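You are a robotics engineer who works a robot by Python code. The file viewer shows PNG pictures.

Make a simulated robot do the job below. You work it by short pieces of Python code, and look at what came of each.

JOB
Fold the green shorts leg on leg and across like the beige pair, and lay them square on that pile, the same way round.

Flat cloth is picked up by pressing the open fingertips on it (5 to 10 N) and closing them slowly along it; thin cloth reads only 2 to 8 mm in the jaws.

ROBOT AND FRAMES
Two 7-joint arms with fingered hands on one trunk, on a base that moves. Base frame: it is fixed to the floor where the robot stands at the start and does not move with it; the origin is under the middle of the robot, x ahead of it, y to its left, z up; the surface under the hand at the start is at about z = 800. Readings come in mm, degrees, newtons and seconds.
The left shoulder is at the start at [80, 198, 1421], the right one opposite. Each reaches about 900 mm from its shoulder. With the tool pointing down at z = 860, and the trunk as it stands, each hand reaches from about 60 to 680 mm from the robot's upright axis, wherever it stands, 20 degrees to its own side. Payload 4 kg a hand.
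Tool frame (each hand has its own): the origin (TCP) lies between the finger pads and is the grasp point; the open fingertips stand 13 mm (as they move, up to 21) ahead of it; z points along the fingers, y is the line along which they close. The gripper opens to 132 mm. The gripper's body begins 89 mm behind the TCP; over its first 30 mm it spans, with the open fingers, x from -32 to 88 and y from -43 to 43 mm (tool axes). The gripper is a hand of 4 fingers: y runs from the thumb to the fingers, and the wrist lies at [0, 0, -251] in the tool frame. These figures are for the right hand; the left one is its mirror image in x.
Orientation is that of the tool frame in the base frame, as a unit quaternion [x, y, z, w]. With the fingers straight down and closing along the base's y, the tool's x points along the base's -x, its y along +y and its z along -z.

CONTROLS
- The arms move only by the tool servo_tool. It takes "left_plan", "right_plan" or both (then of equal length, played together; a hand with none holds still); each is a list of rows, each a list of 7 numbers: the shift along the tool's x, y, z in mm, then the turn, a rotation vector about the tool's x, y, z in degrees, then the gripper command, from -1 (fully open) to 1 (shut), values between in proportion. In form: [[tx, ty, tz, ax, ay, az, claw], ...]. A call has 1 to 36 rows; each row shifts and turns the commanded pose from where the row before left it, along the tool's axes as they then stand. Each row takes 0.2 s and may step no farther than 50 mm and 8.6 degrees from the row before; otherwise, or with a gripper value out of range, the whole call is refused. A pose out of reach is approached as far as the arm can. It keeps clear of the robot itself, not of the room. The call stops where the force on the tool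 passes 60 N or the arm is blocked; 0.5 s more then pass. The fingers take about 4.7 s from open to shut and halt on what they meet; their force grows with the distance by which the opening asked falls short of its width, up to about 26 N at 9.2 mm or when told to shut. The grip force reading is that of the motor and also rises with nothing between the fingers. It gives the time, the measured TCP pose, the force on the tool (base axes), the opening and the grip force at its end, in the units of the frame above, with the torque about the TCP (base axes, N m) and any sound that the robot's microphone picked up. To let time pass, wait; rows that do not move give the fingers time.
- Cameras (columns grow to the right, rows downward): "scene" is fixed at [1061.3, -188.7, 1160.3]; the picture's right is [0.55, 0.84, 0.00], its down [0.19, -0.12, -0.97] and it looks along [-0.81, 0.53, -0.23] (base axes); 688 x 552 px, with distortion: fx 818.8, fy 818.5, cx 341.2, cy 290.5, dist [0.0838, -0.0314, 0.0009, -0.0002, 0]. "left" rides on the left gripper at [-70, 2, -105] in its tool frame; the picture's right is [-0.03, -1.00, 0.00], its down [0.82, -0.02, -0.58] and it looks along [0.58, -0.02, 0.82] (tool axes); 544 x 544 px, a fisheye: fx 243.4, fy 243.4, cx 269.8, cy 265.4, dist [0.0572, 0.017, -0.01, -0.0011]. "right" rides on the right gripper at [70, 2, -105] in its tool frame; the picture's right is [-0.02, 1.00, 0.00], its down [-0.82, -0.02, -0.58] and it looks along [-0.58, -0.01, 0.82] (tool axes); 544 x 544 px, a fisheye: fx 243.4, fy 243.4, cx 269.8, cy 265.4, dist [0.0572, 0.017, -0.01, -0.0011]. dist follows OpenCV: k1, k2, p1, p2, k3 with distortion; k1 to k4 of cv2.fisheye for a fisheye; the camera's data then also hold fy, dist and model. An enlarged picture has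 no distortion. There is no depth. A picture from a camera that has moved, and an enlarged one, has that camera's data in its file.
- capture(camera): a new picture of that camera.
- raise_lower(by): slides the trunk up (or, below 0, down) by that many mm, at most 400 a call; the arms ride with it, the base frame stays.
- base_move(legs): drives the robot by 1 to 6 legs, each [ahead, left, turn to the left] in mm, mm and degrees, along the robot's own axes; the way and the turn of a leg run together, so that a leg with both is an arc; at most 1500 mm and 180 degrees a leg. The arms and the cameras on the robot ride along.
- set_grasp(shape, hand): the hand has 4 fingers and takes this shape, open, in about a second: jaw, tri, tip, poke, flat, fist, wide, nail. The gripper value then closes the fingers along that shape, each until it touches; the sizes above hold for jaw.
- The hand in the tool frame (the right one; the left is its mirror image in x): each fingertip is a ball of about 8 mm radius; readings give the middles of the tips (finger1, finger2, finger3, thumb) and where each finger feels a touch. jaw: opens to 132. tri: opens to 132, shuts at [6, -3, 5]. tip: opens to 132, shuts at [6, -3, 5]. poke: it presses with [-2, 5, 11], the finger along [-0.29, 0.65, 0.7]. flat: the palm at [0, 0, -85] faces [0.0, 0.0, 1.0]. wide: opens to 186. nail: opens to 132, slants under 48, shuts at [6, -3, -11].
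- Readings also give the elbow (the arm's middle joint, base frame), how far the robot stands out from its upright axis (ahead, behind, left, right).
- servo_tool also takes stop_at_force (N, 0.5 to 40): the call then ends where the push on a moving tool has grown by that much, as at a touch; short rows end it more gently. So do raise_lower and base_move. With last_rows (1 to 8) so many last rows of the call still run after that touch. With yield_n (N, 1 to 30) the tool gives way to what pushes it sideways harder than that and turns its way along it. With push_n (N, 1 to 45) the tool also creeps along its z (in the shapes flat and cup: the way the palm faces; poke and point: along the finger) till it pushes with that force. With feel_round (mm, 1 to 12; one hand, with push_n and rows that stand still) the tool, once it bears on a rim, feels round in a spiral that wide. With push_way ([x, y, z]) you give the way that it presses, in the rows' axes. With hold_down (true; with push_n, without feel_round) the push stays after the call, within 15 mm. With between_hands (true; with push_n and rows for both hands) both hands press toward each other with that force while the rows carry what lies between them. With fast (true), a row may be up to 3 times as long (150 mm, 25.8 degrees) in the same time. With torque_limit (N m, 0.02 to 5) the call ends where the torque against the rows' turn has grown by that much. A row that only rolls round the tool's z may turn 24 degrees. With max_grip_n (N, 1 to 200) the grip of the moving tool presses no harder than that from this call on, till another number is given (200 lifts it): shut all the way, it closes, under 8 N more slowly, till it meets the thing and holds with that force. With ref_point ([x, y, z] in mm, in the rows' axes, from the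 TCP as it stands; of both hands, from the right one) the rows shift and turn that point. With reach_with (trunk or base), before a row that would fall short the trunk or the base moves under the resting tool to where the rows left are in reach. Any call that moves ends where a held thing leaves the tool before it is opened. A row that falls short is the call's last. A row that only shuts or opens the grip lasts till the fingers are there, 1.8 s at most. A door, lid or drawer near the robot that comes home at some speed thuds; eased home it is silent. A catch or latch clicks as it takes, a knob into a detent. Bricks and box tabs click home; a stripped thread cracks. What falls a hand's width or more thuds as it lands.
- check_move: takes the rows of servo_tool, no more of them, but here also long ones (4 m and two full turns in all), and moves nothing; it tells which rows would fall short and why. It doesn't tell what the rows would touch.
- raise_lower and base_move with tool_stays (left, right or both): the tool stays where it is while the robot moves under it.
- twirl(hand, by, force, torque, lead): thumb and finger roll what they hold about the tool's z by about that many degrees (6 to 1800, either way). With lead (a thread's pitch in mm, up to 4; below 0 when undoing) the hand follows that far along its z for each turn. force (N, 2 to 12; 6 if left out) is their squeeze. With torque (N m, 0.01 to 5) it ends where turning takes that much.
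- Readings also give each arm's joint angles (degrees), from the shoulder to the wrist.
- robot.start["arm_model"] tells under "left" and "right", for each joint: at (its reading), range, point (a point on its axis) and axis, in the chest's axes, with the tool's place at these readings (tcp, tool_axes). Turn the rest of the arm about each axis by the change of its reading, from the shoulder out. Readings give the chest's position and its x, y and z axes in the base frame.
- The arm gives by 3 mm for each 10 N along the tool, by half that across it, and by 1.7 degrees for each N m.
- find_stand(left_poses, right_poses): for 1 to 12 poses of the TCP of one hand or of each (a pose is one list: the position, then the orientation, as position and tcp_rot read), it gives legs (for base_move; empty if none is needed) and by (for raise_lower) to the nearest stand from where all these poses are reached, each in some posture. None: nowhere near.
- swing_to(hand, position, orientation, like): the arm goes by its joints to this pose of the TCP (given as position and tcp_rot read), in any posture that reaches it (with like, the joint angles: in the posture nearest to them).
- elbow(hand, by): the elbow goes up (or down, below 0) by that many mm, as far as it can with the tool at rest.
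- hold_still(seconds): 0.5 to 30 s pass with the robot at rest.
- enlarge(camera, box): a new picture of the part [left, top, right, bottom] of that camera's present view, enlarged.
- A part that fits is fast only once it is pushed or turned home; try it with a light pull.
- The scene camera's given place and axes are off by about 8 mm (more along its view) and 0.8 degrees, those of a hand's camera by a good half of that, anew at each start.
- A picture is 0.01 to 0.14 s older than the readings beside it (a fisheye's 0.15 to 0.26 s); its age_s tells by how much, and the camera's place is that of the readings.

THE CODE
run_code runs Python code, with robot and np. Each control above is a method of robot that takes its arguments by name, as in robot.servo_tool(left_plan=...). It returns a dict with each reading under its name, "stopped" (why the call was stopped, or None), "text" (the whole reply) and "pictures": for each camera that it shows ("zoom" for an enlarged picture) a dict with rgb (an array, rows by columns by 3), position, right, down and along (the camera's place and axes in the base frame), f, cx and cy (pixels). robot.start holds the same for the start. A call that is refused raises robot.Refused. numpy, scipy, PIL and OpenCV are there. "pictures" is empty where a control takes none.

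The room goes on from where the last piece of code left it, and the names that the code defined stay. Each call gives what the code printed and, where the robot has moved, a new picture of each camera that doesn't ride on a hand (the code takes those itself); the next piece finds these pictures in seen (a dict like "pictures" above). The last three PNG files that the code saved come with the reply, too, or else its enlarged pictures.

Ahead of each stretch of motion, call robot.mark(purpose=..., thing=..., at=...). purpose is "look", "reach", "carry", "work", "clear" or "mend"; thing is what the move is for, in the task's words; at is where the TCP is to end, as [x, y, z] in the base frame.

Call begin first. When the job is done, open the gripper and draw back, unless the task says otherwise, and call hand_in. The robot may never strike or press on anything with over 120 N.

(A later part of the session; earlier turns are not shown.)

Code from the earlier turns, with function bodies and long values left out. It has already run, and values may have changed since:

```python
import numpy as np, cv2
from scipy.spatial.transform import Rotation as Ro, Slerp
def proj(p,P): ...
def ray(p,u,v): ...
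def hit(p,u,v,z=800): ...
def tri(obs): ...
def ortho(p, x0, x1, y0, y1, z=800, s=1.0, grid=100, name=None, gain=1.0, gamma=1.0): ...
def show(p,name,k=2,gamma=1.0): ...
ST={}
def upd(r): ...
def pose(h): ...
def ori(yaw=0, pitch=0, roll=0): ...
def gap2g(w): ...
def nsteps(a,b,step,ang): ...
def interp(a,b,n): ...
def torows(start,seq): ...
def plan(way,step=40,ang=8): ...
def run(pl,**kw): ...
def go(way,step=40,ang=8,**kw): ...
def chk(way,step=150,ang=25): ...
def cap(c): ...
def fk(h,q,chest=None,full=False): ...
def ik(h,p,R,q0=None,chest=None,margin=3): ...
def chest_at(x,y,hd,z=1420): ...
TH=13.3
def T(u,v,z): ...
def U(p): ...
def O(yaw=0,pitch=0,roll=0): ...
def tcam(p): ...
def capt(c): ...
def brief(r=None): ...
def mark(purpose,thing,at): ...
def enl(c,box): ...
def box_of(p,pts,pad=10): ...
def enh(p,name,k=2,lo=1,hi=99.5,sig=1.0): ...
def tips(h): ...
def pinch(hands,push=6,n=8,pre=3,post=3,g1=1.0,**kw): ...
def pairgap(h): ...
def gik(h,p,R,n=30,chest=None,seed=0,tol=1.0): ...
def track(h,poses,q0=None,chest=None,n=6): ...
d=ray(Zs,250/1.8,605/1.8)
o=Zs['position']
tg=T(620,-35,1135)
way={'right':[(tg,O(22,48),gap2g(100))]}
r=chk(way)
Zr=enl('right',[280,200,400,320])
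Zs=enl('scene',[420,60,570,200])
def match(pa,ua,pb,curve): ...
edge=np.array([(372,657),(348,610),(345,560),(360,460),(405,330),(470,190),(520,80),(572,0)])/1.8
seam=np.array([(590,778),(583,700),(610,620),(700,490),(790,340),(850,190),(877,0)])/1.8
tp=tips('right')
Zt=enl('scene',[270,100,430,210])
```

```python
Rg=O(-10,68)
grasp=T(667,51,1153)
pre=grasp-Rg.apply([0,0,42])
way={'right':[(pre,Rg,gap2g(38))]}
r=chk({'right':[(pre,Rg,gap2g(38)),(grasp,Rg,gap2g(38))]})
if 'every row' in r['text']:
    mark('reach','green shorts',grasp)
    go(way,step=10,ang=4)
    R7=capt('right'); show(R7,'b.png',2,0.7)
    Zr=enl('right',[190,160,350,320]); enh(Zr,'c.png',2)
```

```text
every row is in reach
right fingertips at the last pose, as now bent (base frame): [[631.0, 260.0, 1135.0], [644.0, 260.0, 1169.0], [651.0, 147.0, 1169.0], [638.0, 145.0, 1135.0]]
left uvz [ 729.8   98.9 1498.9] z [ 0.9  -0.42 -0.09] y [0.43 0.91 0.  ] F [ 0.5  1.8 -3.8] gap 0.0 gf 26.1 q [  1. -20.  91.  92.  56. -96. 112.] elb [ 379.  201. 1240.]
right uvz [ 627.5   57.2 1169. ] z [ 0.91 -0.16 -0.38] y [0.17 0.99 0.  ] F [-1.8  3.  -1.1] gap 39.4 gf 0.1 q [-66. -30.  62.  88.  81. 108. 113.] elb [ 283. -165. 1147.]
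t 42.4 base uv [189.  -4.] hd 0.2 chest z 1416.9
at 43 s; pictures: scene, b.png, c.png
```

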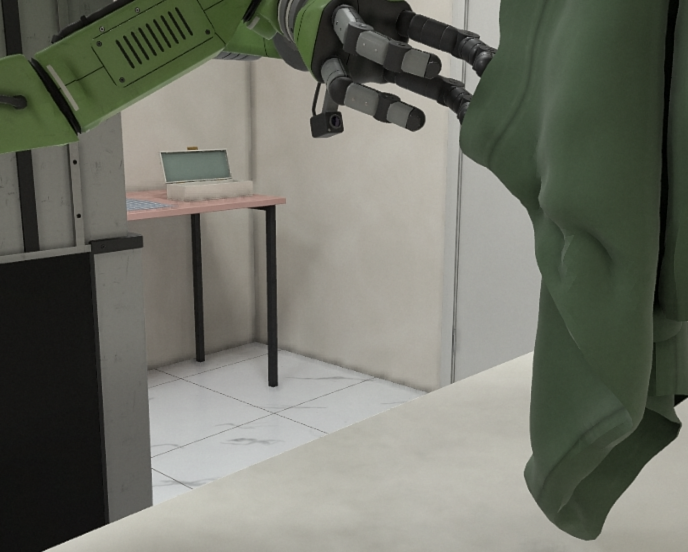

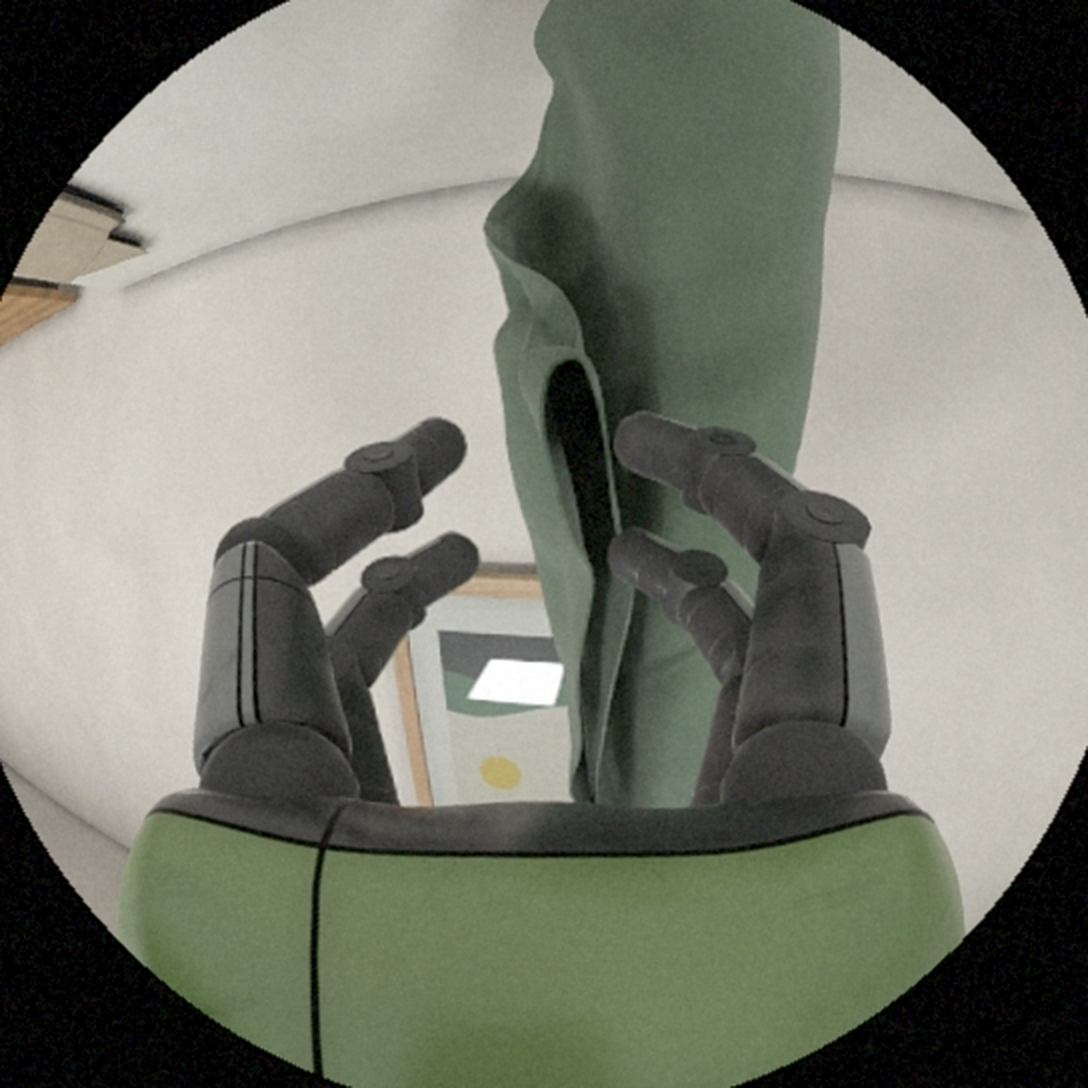

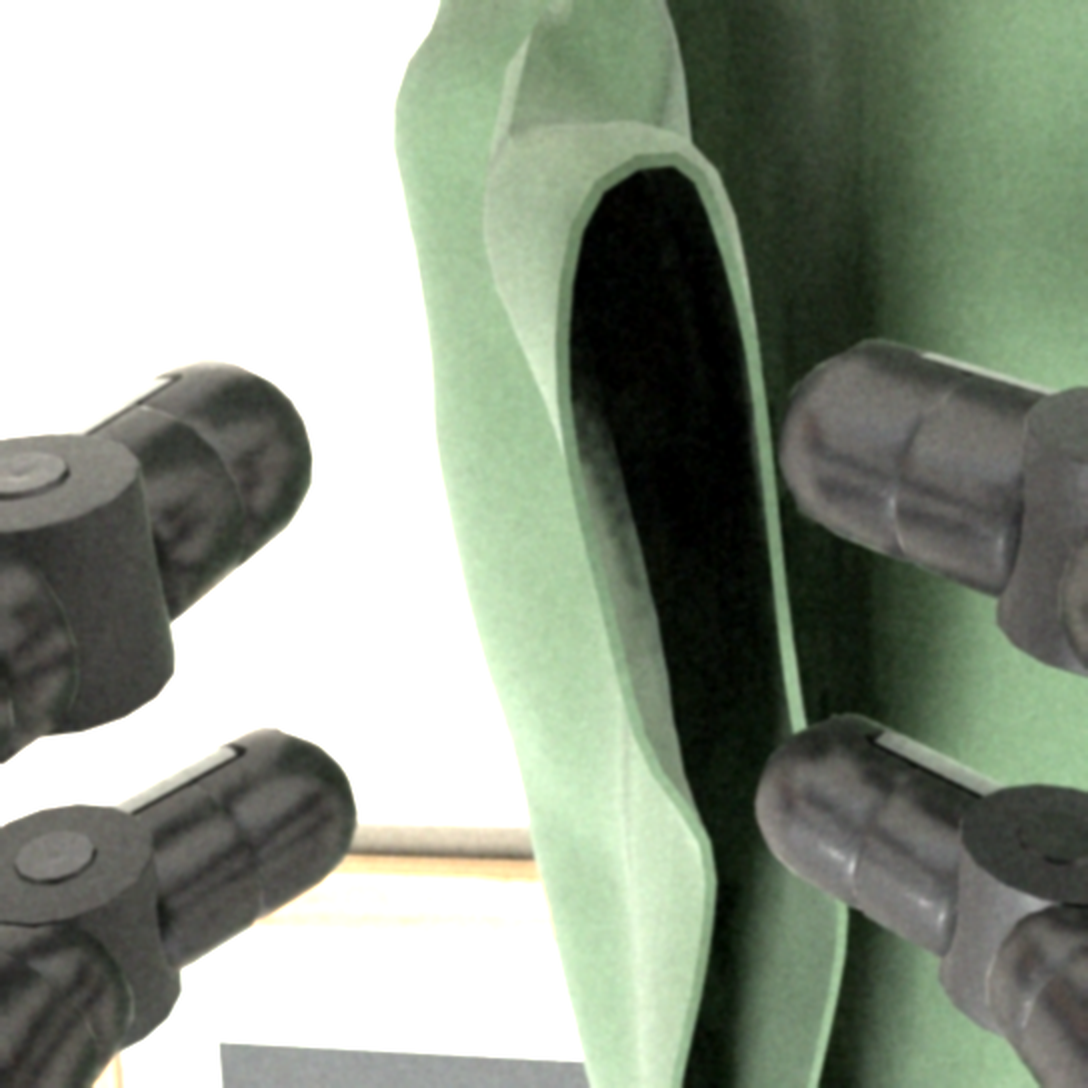

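```python
Zr=enl('right',[190,160,350,320]); Zs=enl('scene',[420,20,600,200])
enh(Zr,'a.png',2); enh(Zs,'b.png',1.8)
def at_u(p,a,b,u):
    d=ray(p,a,b); o=p['position']; return o+d*(u-o[0])/d[0]
for q,u in [((655,155),646),((565,330),646),((750,330),648),((610,640),655),((790,640),657),((710,870),664),((845,920),668)]:
    print(q,at_u(Zr,q[0]/2,q[1]/2,u).round())
print(tips('right').round(), proj(Zr,tips('right'))*2)
```

```text
(655, 155) [ 646.   64. 1125.]
(565, 330) [ 646.   56. 1140.]
(750, 330) [ 648.   72. 1140.]
(610, 640) [ 655.   58. 1170.]
(790, 640) [ 657.   76. 1170.]
(710, 870) [ 664.   68. 1197.]
(845, 920) [ 668.   82. 1204.]
[[ 630.   85. 1151.]
 [ 643.   83. 1184.]
 [ 635.   29. 1183.]
 [ 621.   31. 1151.]] [[894.73019341 456.48057097]
 [856.65522727 809.54877455]
 [267.44700598 815.03573953]
 [212.40515301 471.33533136]]
at 43 s; pictures: a.png, b.png
```

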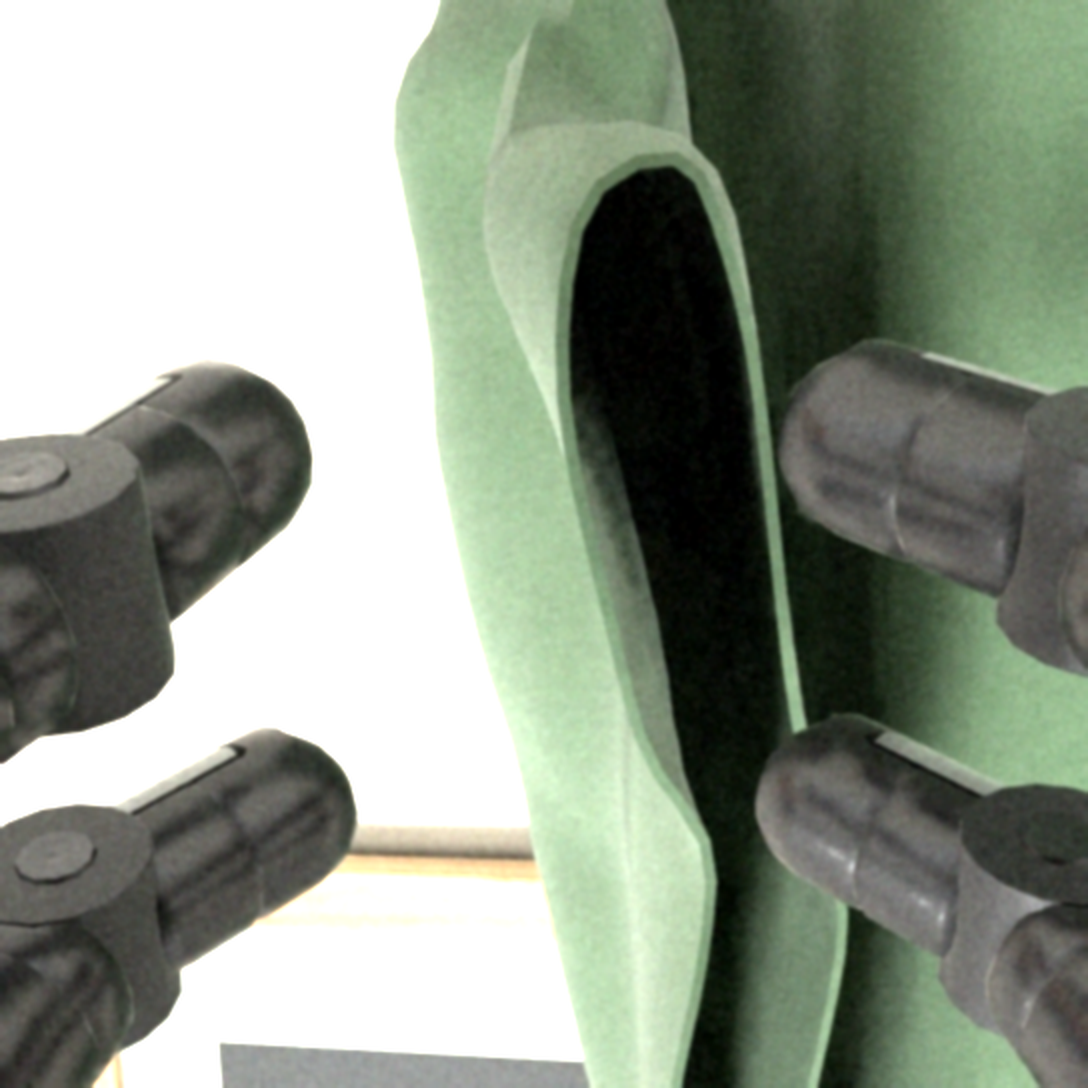

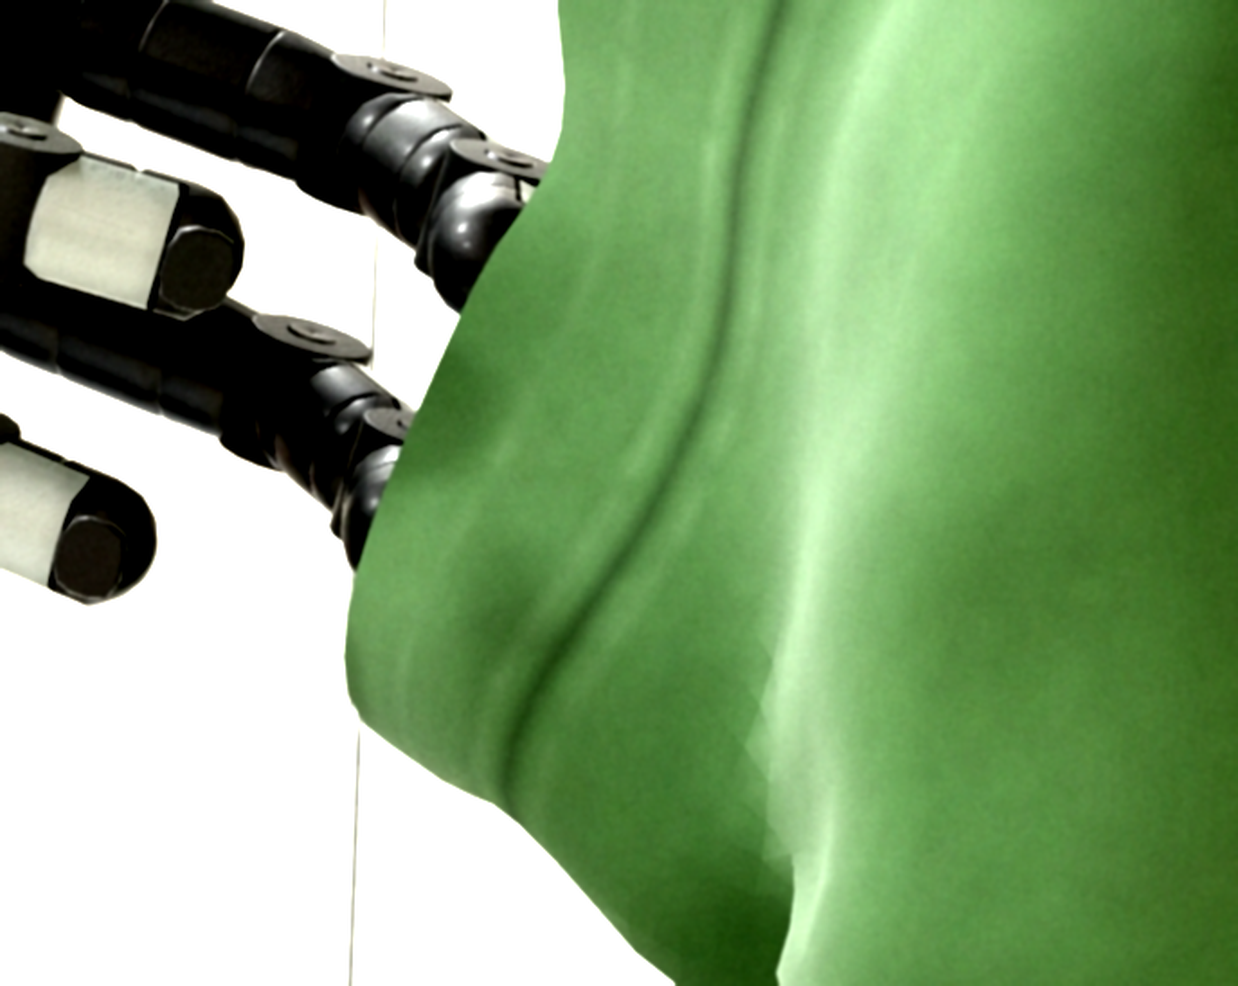

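```python
Rg=O(-10,68); grasp=T(666,62,1152)
mark('reach','green shorts',grasp)
go({'right':[(T(638,67,1163),Rg,gap2g(44)),(grasp,Rg,gap2g(44))]},step=8)
Zr=enl('right',[190,160,350,320]); enh(Zr,'a.png',2)
```

```text
left uvz [ 729.9   98.8 1498.9] z [ 0.9  -0.42 -0.09] y [0.43 0.91 0.  ] F [ 0.6  1.8 -4. ] gap 0.0 gf 26.0 q [  1. -20.  91.  92.  56. -96. 112.] elb [ 379.  201. 1240.]
right uvz [ 633.9   63.7 1166. ] z [ 0.91 -0.16 -0.38] y [ 0.18  0.98 -0.  ] F [-1.1  2.5 -0.9] gap 44.9 gf 0.1 q [-66. -28.  61.  85.  81. 108. 114.] elb [ 287. -156. 1147.]
t 43.5 base uv [189.  -4.] hd 0.2 chest z 1416.9
at 44 s; pictures: scene, a.png
```

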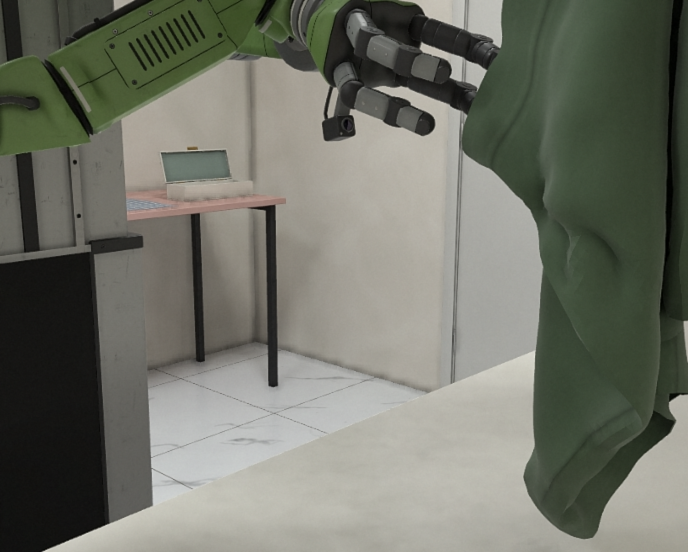

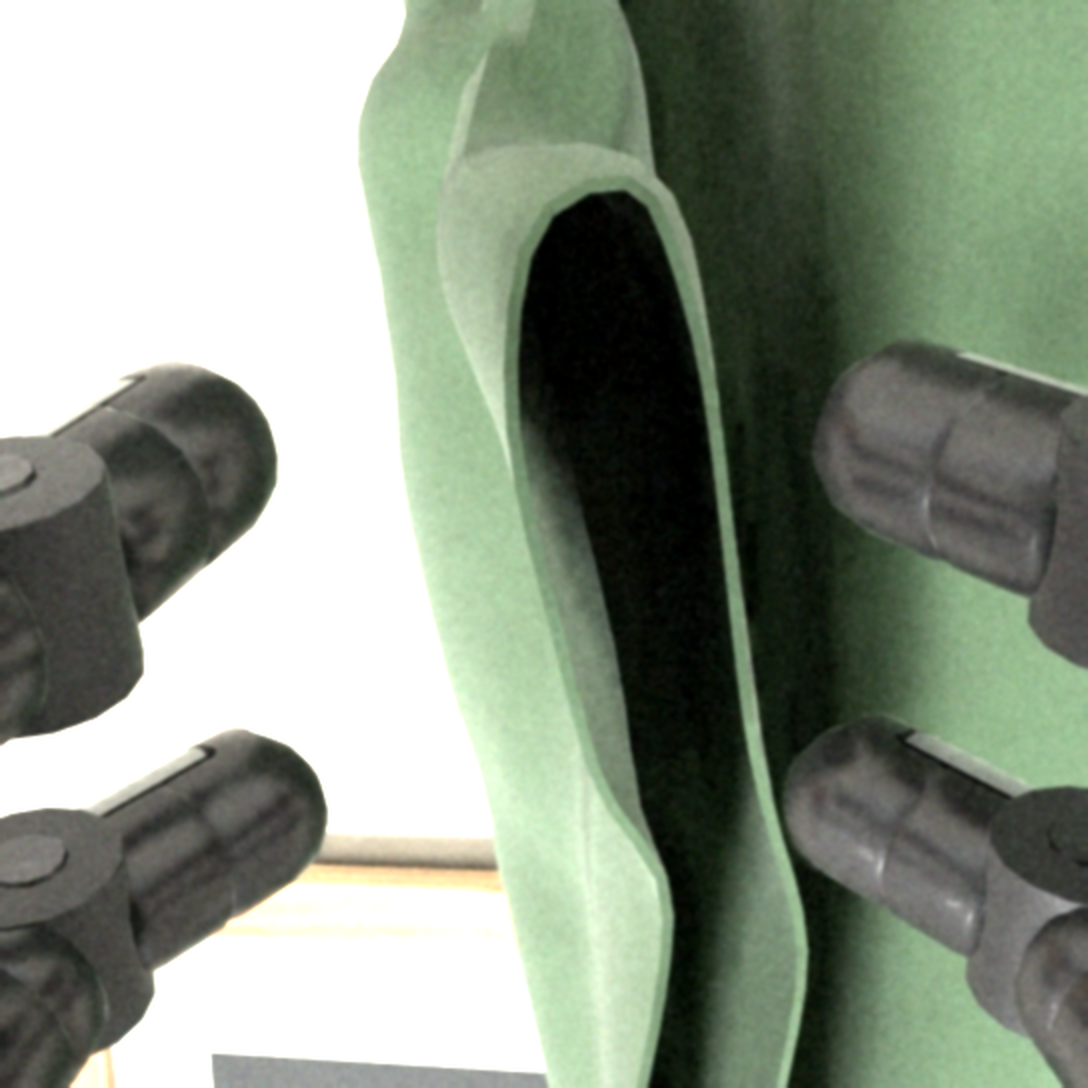

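```python
r=chk({'right':[(grasp,Rg,gap2g(44))]},step=8)
print(plan({'right':[(grasp,Rg,gap2g(44))]},8))
print(r['right_position'] if 'right_position' in r else r.keys())
```

```text
every row is in reach
right fingertips at the last pose, as now bent (base frame): [[630.0, 244.0, 1133.0], [644.0, 244.0, 1167.0], [647.0, 184.0, 1167.0], [634.0, 184.0, 1133.0]]
{'right_plan': [[0.1885190940709154, 0.8040021041979156, 6.953952418359659, -0.032018868105245187, -0.035248185688778015, -0.0035057239917975695, 0.33333333333333337], [0.19274817057298915, 0.800127565979483, 6.954283362798597, -0.03201886810524498, -0.035248185688790734, -0.0035057239917981654, 0.33333333333333337], [0.19697768627125392, 0.796253102925409, 6.954609540181755, -0.03201886810524538, -0.03524818568878437, -0.003505723991797569, 0.33333333333333337], [0.20120763822895119, 0.7923787177263976, 6.954930950283362, -0.032018868105245187, -0.03524818568875892, -0.0035057239917977686, 0.33333333333333337], [0.20543802350767487, 0.7885044130733762, 6.9552475928794415, -0.03201886810524538, -0.03524818568879074, -0.003505723991797569, 0.33333333333333337]]}
dict_keys(['stopped', 'text', 'every row is in reach', 'right fingertips at the last pose, as now bent (base frame)', 'pictures'])
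at 44 s; pictures: scene
```

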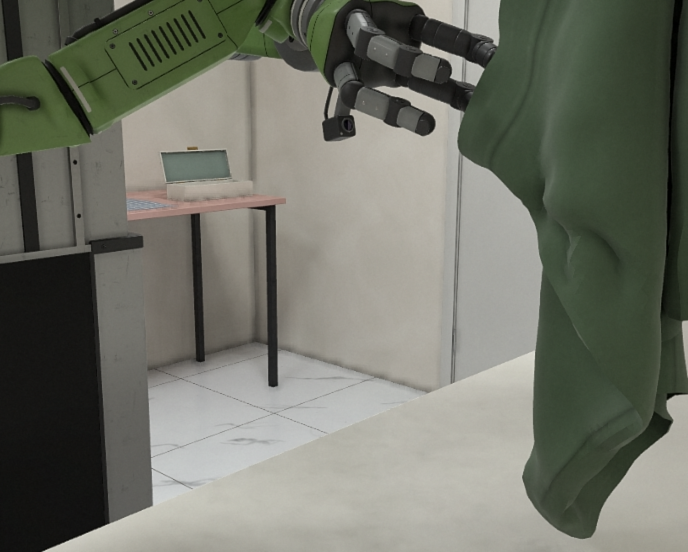

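```python
r=go({'right':[(T(666,64,1152),Rg,gap2g(44))]},step=8)
print(r['text'][-900:])
Zr=enl('right',[190,160,350,320]); enh(Zr,'a.png',2)
```

```text
left uvz [ 729.5   98.8 1498.7] z [ 0.9  -0.42 -0.09] y [0.43 0.9  0.  ] F [ 1.2  1.5 -4.2] gap 0.0 gf 25.8 q [  1. -20.  91.  92.  56. -96. 112.] elb [ 379.  201. 1239.]
right uvz [ 667.1   63.8 1152.2] z [ 0.92 -0.15 -0.37] y [0.17 0.99 0.01] F [-2.8  2.8 -1.3] gap 44.9 gf 0.0 q [-61. -24.  57.  84.  87. 101. 117.] elb [ 294. -151. 1143.]
t 45.6 base uv [189.  -4.] hd 0.2 chest z 1416.9
.0], [17.9, 7.8, 2.2], [17.9, -7.9, 5.1], [-18.5, -3.1, 6.5]]
left_joint angles: [1.2, -20.1, 91.3, 92.3, 56.0, -96.3, 111.5]
left_elbow: [323.0, 283.0, 1239.0]
right_position: [634.5, 215.5, 1152.2]
right_tcp_rot: [-0.024, 0.828, 0.02, 0.56]
right_wrist_force: [-3.4, 2.1, -1.3]
right_torque: [-0.34, -0.66, -0.46]
right_finger_gap: 44.9
right_grasp_force: 0.0
right_shape: jaw
right_fingertips: [[17.6, 29.4, 5.4], [-18.3, 29.3, 5.0], [-18.3, -30.2, 5.0], [18.0, -30.2, 5.2]]
right_joint angles: [-60.6, -24.2, 57.3, 83.5, 87.3, 100.6, 117.4]
right_elbow: [321.0, -79.0, 1143.0]
right joints allow a turn about the tool's z of: [60.0, -300.0]
trunk travel left (down, up): [-830.0, 10.0]
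robot x, y, heading: [185.0, 39.6, 13.5]
stands out: [560.0, 280.0, 280.0, 340.0]
chest position: [184.4, 45.1, 1416.9]
chest axes: [[0.9722, 0.2342, -0.0017], [-0.2342, 0.9722, -0.0006], [0.0015, 0.0009, 1.0]]
at 46 s; pictures: scene, a.png
```

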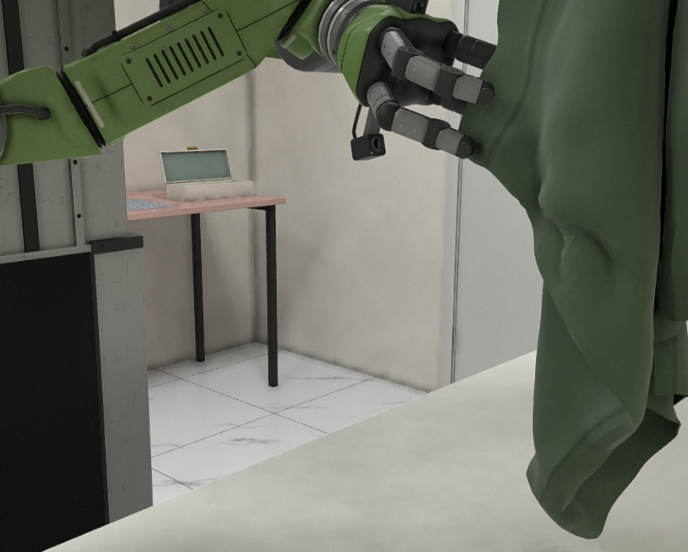

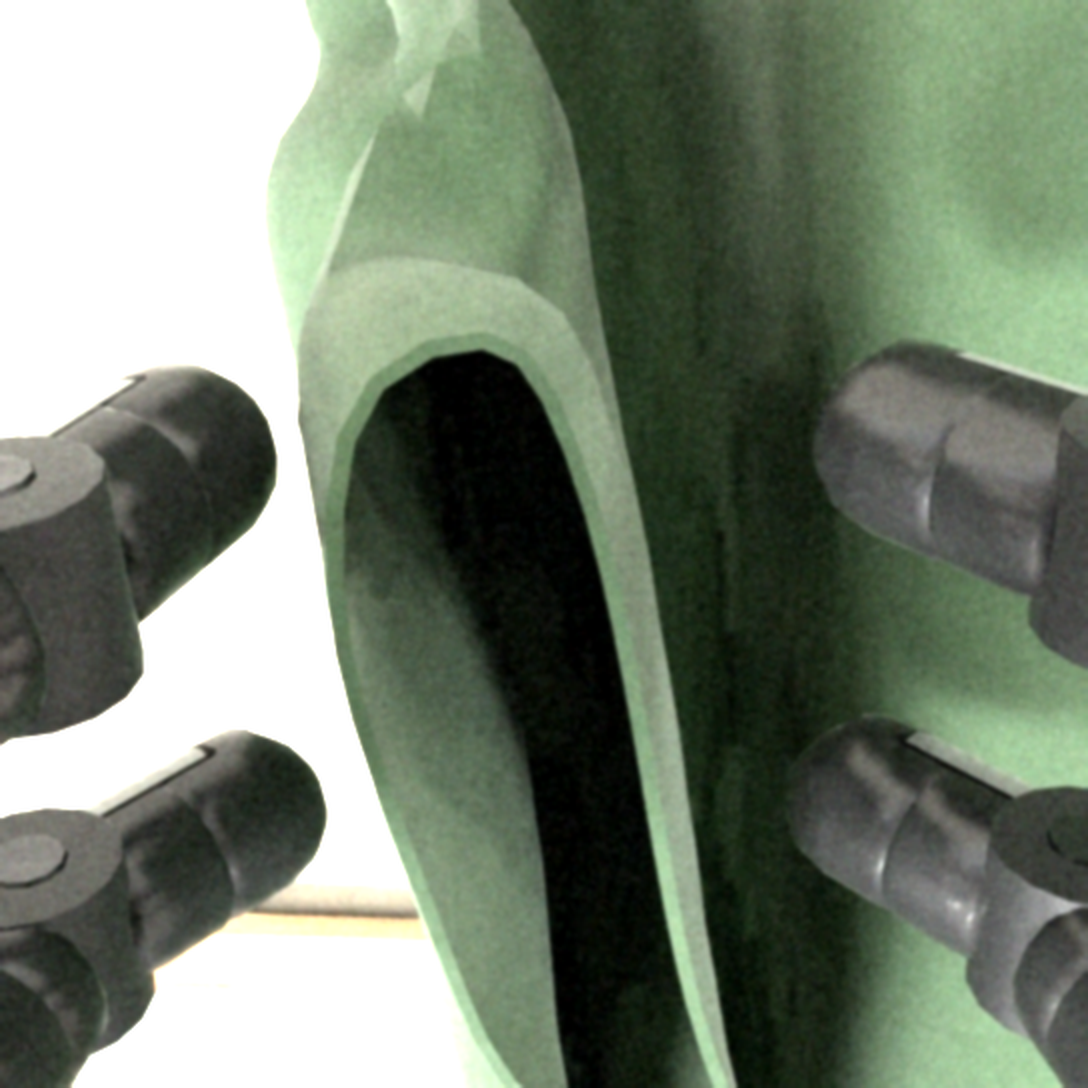

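```python
def go(way,step=40,ang=8,**kw):
    global LAST
    r=run(plan(way,step,ang),**kw); LAST=r; brief(r)
    for h in way:
        ps=[w[0] for w in way[h] if w[0] is not None]
        if ps and np.linalg.norm(pose(h)[0]-ps[-1])>5: print('!!',h,'off by',np.round(U(pose(h)[0]-ps[-1]),1),'|',r['text'].split('chest axes')[1][80:])
    return r
mark('work','green shorts',pose('right')[0])
r=run({'right_plan':[[0,0,0,0,0,0,1.0]]*2}); brief(r); print(pairgap('right'),pairgap('left'))
Zr=enl('right',[190,160,350,320]); enh(Zr,'a.png',2)
```

```text
left uvz [ 729.3   98.9 1498.8] z [ 0.9  -0.42 -0.09] y [0.43 0.9  0.  ] F [ 1.1  1.5 -4.2] gap 0.0 gf 26.1 q [  1. -20.  91.  92.  56. -96. 112.] elb [ 379.  201. 1239.]
right uvz [ 666.6   63.7 1152.3] z [ 0.92 -0.15 -0.37] y [0.17 0.99 0.01] F [-2.9  2.8 -1. ] gap 0.0 gf 25.7 q [-61. -24.  57.  84.  87. 101. 117.] elb [ 294. -151. 1143.]
t 49.0 base uv [189.  -4.] hd 0.2 chest z 1416.9
[15.2 15. ] [ 8.8 15.7]
at 49 s; pictures: scene, a.png
```

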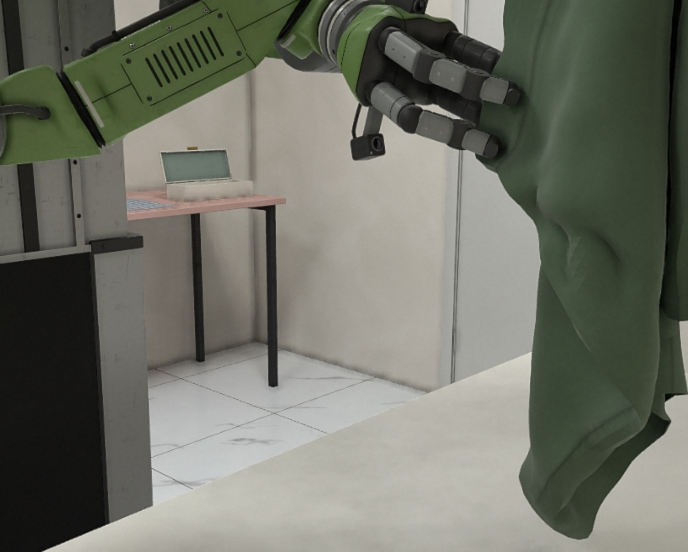

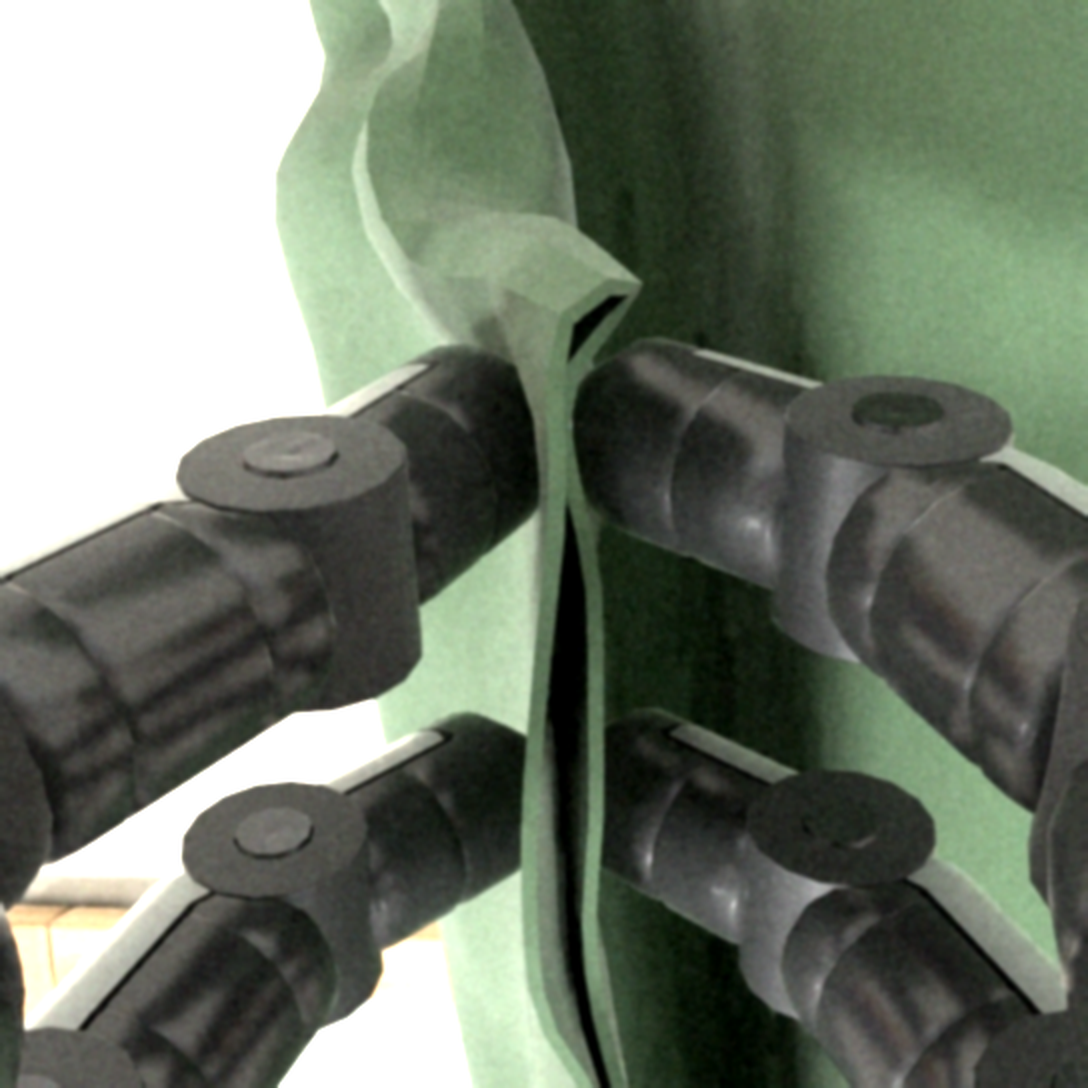

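```python
def chest_t(u,v,hd,z=1417):
    p=T(u,v,z); return (p,Ro.from_euler('z',hd+TH,degrees=True).as_matrix())
def pairpos(h,i):
    t=np.array(ST[h+'_fingertips']); m=(t[0]+t[3])/2 if i==0 else (t[1]+t[2])/2
    p,R=pose(h); return U(p+R.apply(m))
print(pairpos('left',1),pairpos('right',0),np.linalg.norm(pairpos('left',1)-pairpos('right',0)))
OFFL=np.array([18,0,4.]); OFFR=np.array([18,0,5.])
def tcp_for(P,R,off): return T(*P)-R.apply(off)
def trk(h,poses,q0,chest,n=5):
    q=np.array(q0,float); out=[]; cur=None
    for p,R in poses:
        w=(0,0)
        seq=[(p,R,0)] if cur is None else interp(cur,(p,R,0),n)
        for pp,RR,_ in seq:
            q,e,a=ik(h,pp,RR,q,chest); w=(max(w[0],e),max(w[1],a))
        cur=(p,R,0); out.append((q,w))
    return out
for bu,hd,dv0,dv1 in [(150,0,220,-240),(190,-15,100,-360),(110,0,200,-260)]:
  ch=chest_t(bu,0,hd,1380)
  print('base',bu,hd)
  for (Ls,Le) in [((0,70,0),(0,35,-20)),((0,60,0),(-20,40,0))]:
    P=[(tcp_for((860,dv0,1320),O(*Ls),OFFL),O(*Ls)),(tcp_for((860,dv1,815),O(*Le),OFFL),O(*Le))]
    print(' L',Ls,Le,trk('left',P,ST['left_joint angles'],ch))
  for (Rs,Re) in [((0,20,50),(0,0,0)),((0,30,30),(0,0,10)),((0,10,70),(0,0,20))]:
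    P=[(tcp_for((505,dv0,1320),O(*Rs),OFFR),O(*Rs)),(tcp_for((505,dv1,815),O(*Re),OFFR),O(*Re))]
    print(' R',Rs,Re,trk('right',P,ST['right_joint angles'],ch))
```

```text
[ 731.14504694   98.02066075 1480.64437671] [ 666.43735127   64.82052184 1132.79899216] 355.3670590476205
base 150 0
 L (0, 70, 0) (0, 35, -20) [(array([  3.,  -1.,  81.,  59.,  27., -81., 111.]), (0, 0)), (array([-34.,  58., -12.,  19.,   3., -23., 126.]), (60.4, 5.1))]
 L (0, 60, 0) (-20, 40, 0) [(array([  3.,  11.,  79.,  52.,  32., -97., 117.]), (0, 0)), (array([-37.,  58., -12.,  19., -15., -26., 129.]), (62.8, 6.2))]
 R (0, 20, 50) (0, 0, 0) [(array([-43.,   5.,  71.,  84., 151., 141.,  89.]), (0, 0)), (array([  8., -30.,  44.,  82., 141., 117.,  43.]), (0, 0))]
 R (0, 30, 30) (0, 0, 10) [(array([-58.,   4.,  91.,  59., 113., 148.,  75.]), (0, 0)), (array([ 16., -29.,  44.,  78., 149., 120.,  34.]), (0, 0))]
 R (0, 10, 70) (0, 0, 20) [(array([-38.,  46., -12., 139., 161., 147., 103.]), (10.1, 9.2)), (array([ 24., -15.,  22.,  90., 151., 132.,  22.]), (6.0, 6.3))]
base 190 -15
 L (0, 70, 0) (0, 35, -20) [(array([  2., -16.,  83.,  80.,  16., -93., 125.]), (0, 0)), (array([-31.,  58., -12.,  19., -11., -25., 148.]), (53.5, 5.2))]
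 L (0, 60, 0) (-20, 40, 0) [(array([   3.,   -5.,   84.,   72.,   26., -111.,  132.]), (0, 0)), (array([-33.,  58., -12.,  19., -24., -30., 147.]), (59.4, 7.4))]
 R (0, 20, 50) (0, 0, 0) [(array([-40.,  -8.,  82.,  88., 158., 152.,  76.]), (0, 0)), (array([ 11., -30.,  64.,  55., 146., 108.,  30.]), (0, 0))]
 R (0, 30, 30) (0, 0, 10) [(array([-58., -12.,  92.,  83., 113., 161.,  57.]), (9.3, 4.0)), (array([ 17., -21.,  53.,  59., 149., 118.,  19.]), (2.8, 1.3))]
 R (0, 10, 70) (0, 0, 20) [(array([-38.,  38.,  -2., 144., 161., 161.,  94.]), (15.6, 12.5)), (array([ 22., -17.,  56.,  47., 154., 122.,  11.]), (9.6, 13.1))]
base 110 0
 L (0, 70, 0) (0, 35, -20) [(array([  0.,   8.,  77.,  49.,  22., -76., 111.]), (0, 0)), (array([-34.,  59., -12.,  19.,   4., -22., 124.]), (96.0, 7.3))]
 L (0, 60, 0) (-20, 40, 0) [(array([  0.,  19.,  74.,  42.,  27., -91., 117.]), (0, 0)), (array([-36.,  59., -12.,  19., -13., -24., 125.]), (97.8, 8.6))]
 R (0, 20, 50) (0, 0, 0) [(array([-36.,  10.,  67.,  83., 156., 142.,  86.]), (0, 0)), (array([ 10., -23.,  47.,  71., 142., 115.,  41.]), (0, 0))]
 R (0, 30, 30) (0, 0, 10) [(array([-51.,   6.,  89.,  59., 119., 147.,  72.]), (0, 0)), (array([ 18., -20.,  44.,  70., 149., 119.,  33.]), (0, 0))]
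 R (0, 10, 70) (0, 0, 20) [(array([-32.,  49., -12., 135., 161., 152.,  97.]), (12.2, 11.9)), (array([ 24.,  15., -23., 106., 149., 134.,  20.]), (7.0, 8.2))]
at 49 s; pictures: none, as the robot has not moved
```

```python
def base_uv():
    b=ST['robot x, y, heading']; q=U([b[0],b[1],0]); return q[0],q[1],b[2]-TH
def leg_to(u,v,hd):
    u0,v0,h0=base_uv(); dh=hd-h0; a=np.radians(h0+dh/2)
    d=np.array([u-u0,v-v0]); k=1 if abs(dh)<0.5 else np.radians(dh/2)/np.sin(np.radians(dh/2))
    return [float(k*(d[0]*np.cos(a)+d[1]*np.sin(a))),float(k*(-d[0]*np.sin(a)+d[1]*np.cos(a))),float(dh)]
def after_drive(h,u,v,hd):
    u0,v0,h0=base_uv(); p=U(pose(h)[0])-[u0,v0,0]
    return T(*(Ro.from_euler('z',hd-h0,degrees=True).apply(p)+[u,v,0]))
def drive(u,v,hd,**kw):
    r=upd(robot.base_move(legs=[leg_to(u,v,hd)],**kw)); brief(r); return r
ch=chest_t(200,170,-15)
for Ls in [(0,55,0),(-10,55,0),(0,60,0)]:
    print(trk('left',[(tcp_for((860,280,1330),O(*Ls),OFFL),O(*Ls)),(tcp_for((860,150,1130),O(-5,50,0),OFFL),O(-5,50,0)),(tcp_for((860,-80,815),O(-15,35,-10),OFFL),O(-15,35,-10))],ST['left_joint angles'],ch))
for Rs in [(0,20,50),(0,25,45),(-10,20,50)]:
    print(trk('right',[(tcp_for((505,280,1330),O(*Rs),OFFR),O(*Rs)),(tcp_for((505,150,1130),O(0,10,25),OFFR),O(0,10,25)),(tcp_for((505,-80,815),O(0,0,10),OFFR),O(0,0,10))],ST['right_joint angles'],ch))
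mark('carry','green shorts',after_drive('left',200,170,-15))
r=drive(200,170,-15); print(pairgap('left'),pairgap('right'))
```

```text
[(array([   5.,   -7.,   84.,   72.,   30., -116.,  134.]), (0, 0)), (array([-11., -15.,  67.,  69.,   9., -88., 135.]), (0, 0)), (array([-24.,  54., -12.,  19.,  -3., -27., 125.]), (16.5, 1.7))]
[(array([  11.,   -6.,   82.,   74.,   44., -117.,  126.]), (0, 0)), (array([-11., -14.,  64.,  71.,   9., -89., 135.]), (0, 0)), (array([-24.,  54., -12.,  19.,  -3., -27., 125.]), (16.5, 1.7))]
[(array([   4.,  -12.,   83.,   77.,   25., -108.,  130.]), (0, 0)), (array([-11., -15.,  68.,  68.,   9., -88., 135.]), (0, 0)), (array([-24.,  54., -12.,  19.,  -3., -27., 125.]), (16.5, 1.7))]
[(array([-42.,  -8.,  73.,  97., 156., 151.,  78.]), (0, 0)), (array([-33., -35.,  72.,  99., 133., 159.,  50.]), (0, 0)), (array([  0., -28.,  46.,  69., 155., 109.,  39.]), (0, 0))]
[(array([-48., -18.,  87.,  90., 149., 146.,  75.]), (0, 0)), (array([-33., -34.,  71., 100., 133., 160.,  49.]), (0, 0)), (array([  0., -27.,  44.,  71., 154., 110.,  39.]), (0, 0))]
[(array([-48., -15.,  78., 100., 147., 146.,  86.]), (0, 0)), (array([-33., -34.,  70., 100., 132., 161.,  49.]), (0, 0)), (array([  0., -27.,  43.,  72., 154., 110.,  39.]), (0, 0))]
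left uvz [ 744.4  124.2 1499.3] z [ 0.76 -0.64 -0.09] y [0.65 0.76 0.01] F [ 0.4  0.1 -4.4] gap 0.0 gf 25.7 q [  1. -20.  91.  92.  56. -96. 112.] elb [ 435.  318. 1239.]
right uvz [ 674.9  107.8 1152.2] z [ 0.84 -0.38 -0.37] y [0.42 0.91 0.01] F [-1.5  4.  -1.6] gap 0.0 gf 26.6 q [-61. -24.  57.  84.  87. 101. 118.] elb [ 261.   -0. 1143.]
t 50.9 base uv [197. 177.] hd -15.0 chest z 1416.9
[ 8.8 14.2] [15.2 16.2]
at 51 s; pictures: scene
```

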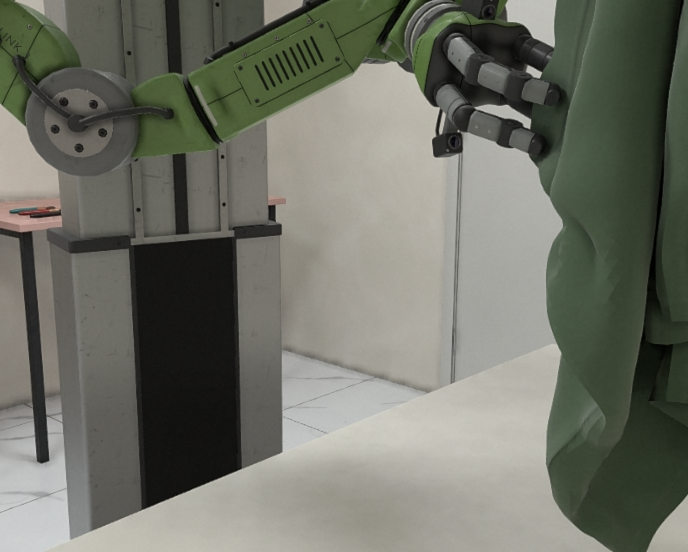

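```python
Zl=enl('left',[220,230,320,330]); enh(Zl,'a.png',1.5)
def slerp(A,B,t): return A*Ro.from_rotvec((A.inv()*B).as_rotvec()*t)
def level_path(n,PL1,PR1,RL1,RR1,slack=10,rise=20):
    PL0=pairpos('left',1); PR0=pairpos('right',0); PL1=np.array(PL1,float); PR1=np.array(PR1,float)
    RL0=pose('left')[1]; RR0=pose('right')[1]
    d0=PL0-PR0; d1=PL1-PR1; l0=np.linalg.norm(d0); l1=np.linalg.norm(d1)
    ax=np.cross(d0,d1); ang=np.arcsin(np.linalg.norm(ax)/l0/l1); ax/=np.linalg.norm(ax)
    sl=[];sr=[]
    for i in range(1,n+1):
        s=i/n; t=s*s*(3-2*s)*0.6+0.4*s
        d=Ro.from_rotvec(ax*ang*t).apply(d0/l0)*(l0+(l1-l0)*t-slack*np.sin(np.pi*t))
        m=(PL0+PR0)/2*(1-t)+(PL1+PR1)/2*t+[0,0,rise*np.sin(np.pi*t)]
        RL=slerp(RL0,RL1,t); RR=slerp(RR0,RR1,t)
        sl.append((tcp_for(m+d/2,RL,OFFL),RL,1.)); sr.append((tcp_for(m-d/2,RR,OFFR),RR,1.))
    return {'left_plan':torows(pose('left'),sl),'right_plan':torows(pose('right'),sr)},sl,sr
pl,sl,sr=level_path(22,(857,285,1330),(507,285,1330),O(-5,57,0),O(-3,22,48))
print(robot.check_move(**pl)['text'])
print(np.round(np.abs(np.array(pl['right_plan'])).max(0),1))
```

```text
every row is in reach
left fingertips at the last pose, as now bent (base frame): [[788.0, 487.0, 1359.0], [766.0, 485.0, 1331.0], [770.0, 470.0, 1329.0], [790.0, 478.0, 1359.0]]
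right fingertips at the last pose, as now bent (base frame): [[424.0, 405.0, 1334.0], [457.0, 410.0, 1348.0], [464.0, 401.0, 1336.0], [431.0, 395.0, 1324.0]]
[ 1.4 14.1 15.9  3.6  3.   0.2  1. ]
at 56 s; pictures: scene, a.png
```

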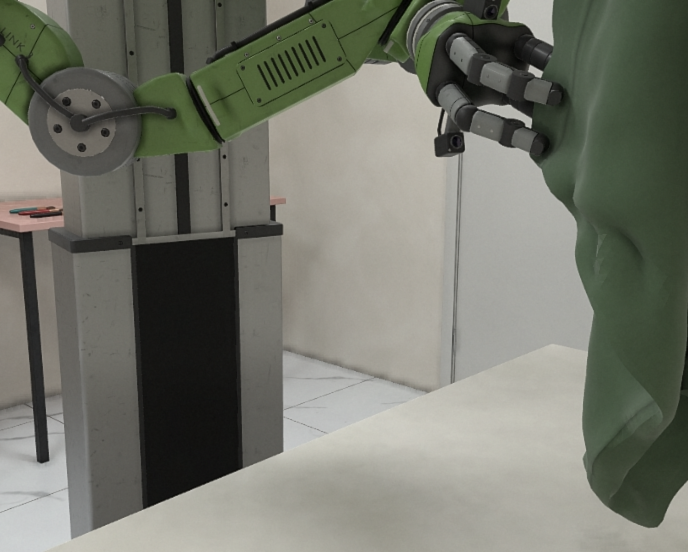

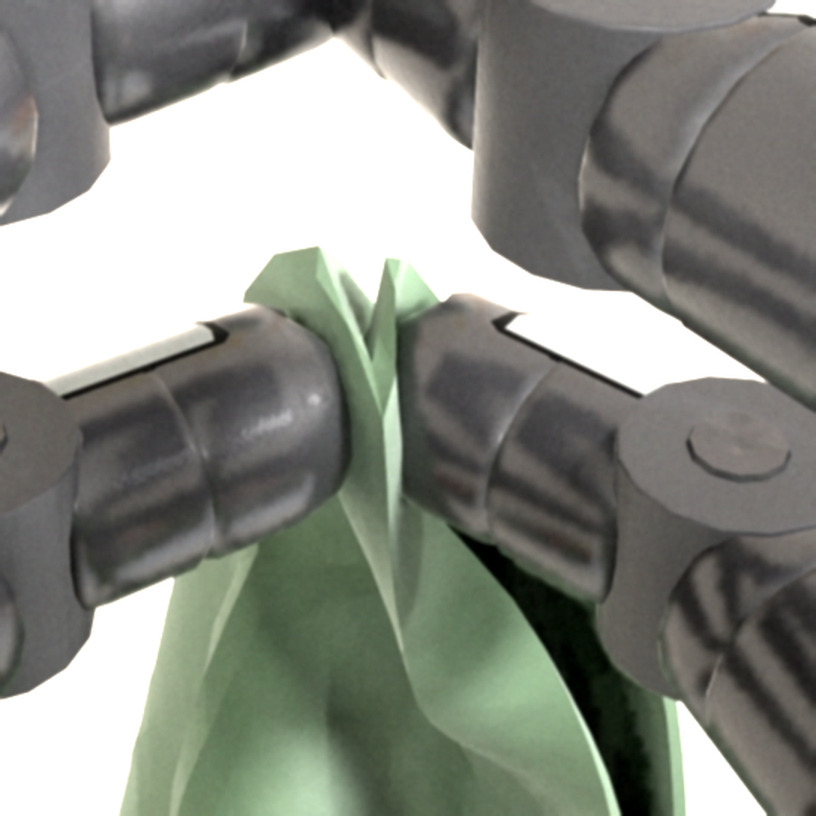

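```python
mark('work','green shorts',sr[-1][0])
r=run(pl); brief(r); print(pairgap('left'),pairgap('right'),pairpos('left',1),pairpos('right',0))
R8=capt('right'); show(R8,'b.png',2,0.7)
L8=capt('left'); show(L8,'c.png',2,0.7)
```

```text
left uvz [ 864.   291.2 1346.9] z [ 0.83 -0.07 -0.55] y [ 0.09  1.   -0.01] F [-0.8 -0.4 -1.4] gap 0.0 gf 26.4 q [   8.  -14.   92.   69.   34. -109.  126.] elb [ 454.  331. 1252.]
right uvz [ 523.1  278.8 1339.8] z [ 0.29  0.73 -0.62] y [-0.23  0.69  0.69] F [ -3.3 -24.7  -5.6] gap 0.0 gf 26.6 q [-46. -17.  84.  93. 152. 146.  80.] elb [ 328.   25. 1222.]
t 61.6 base uv [197. 177.] hd -15.0 chest z 1416.2
[ 8.8 15.9] [15.2 14.3] [ 856.17600591  292.17049447 1330.50794233] [ 507.98129807  285.53628353 1329.36896593]
at 63 s; pictures: scene, b.png, c.png
```

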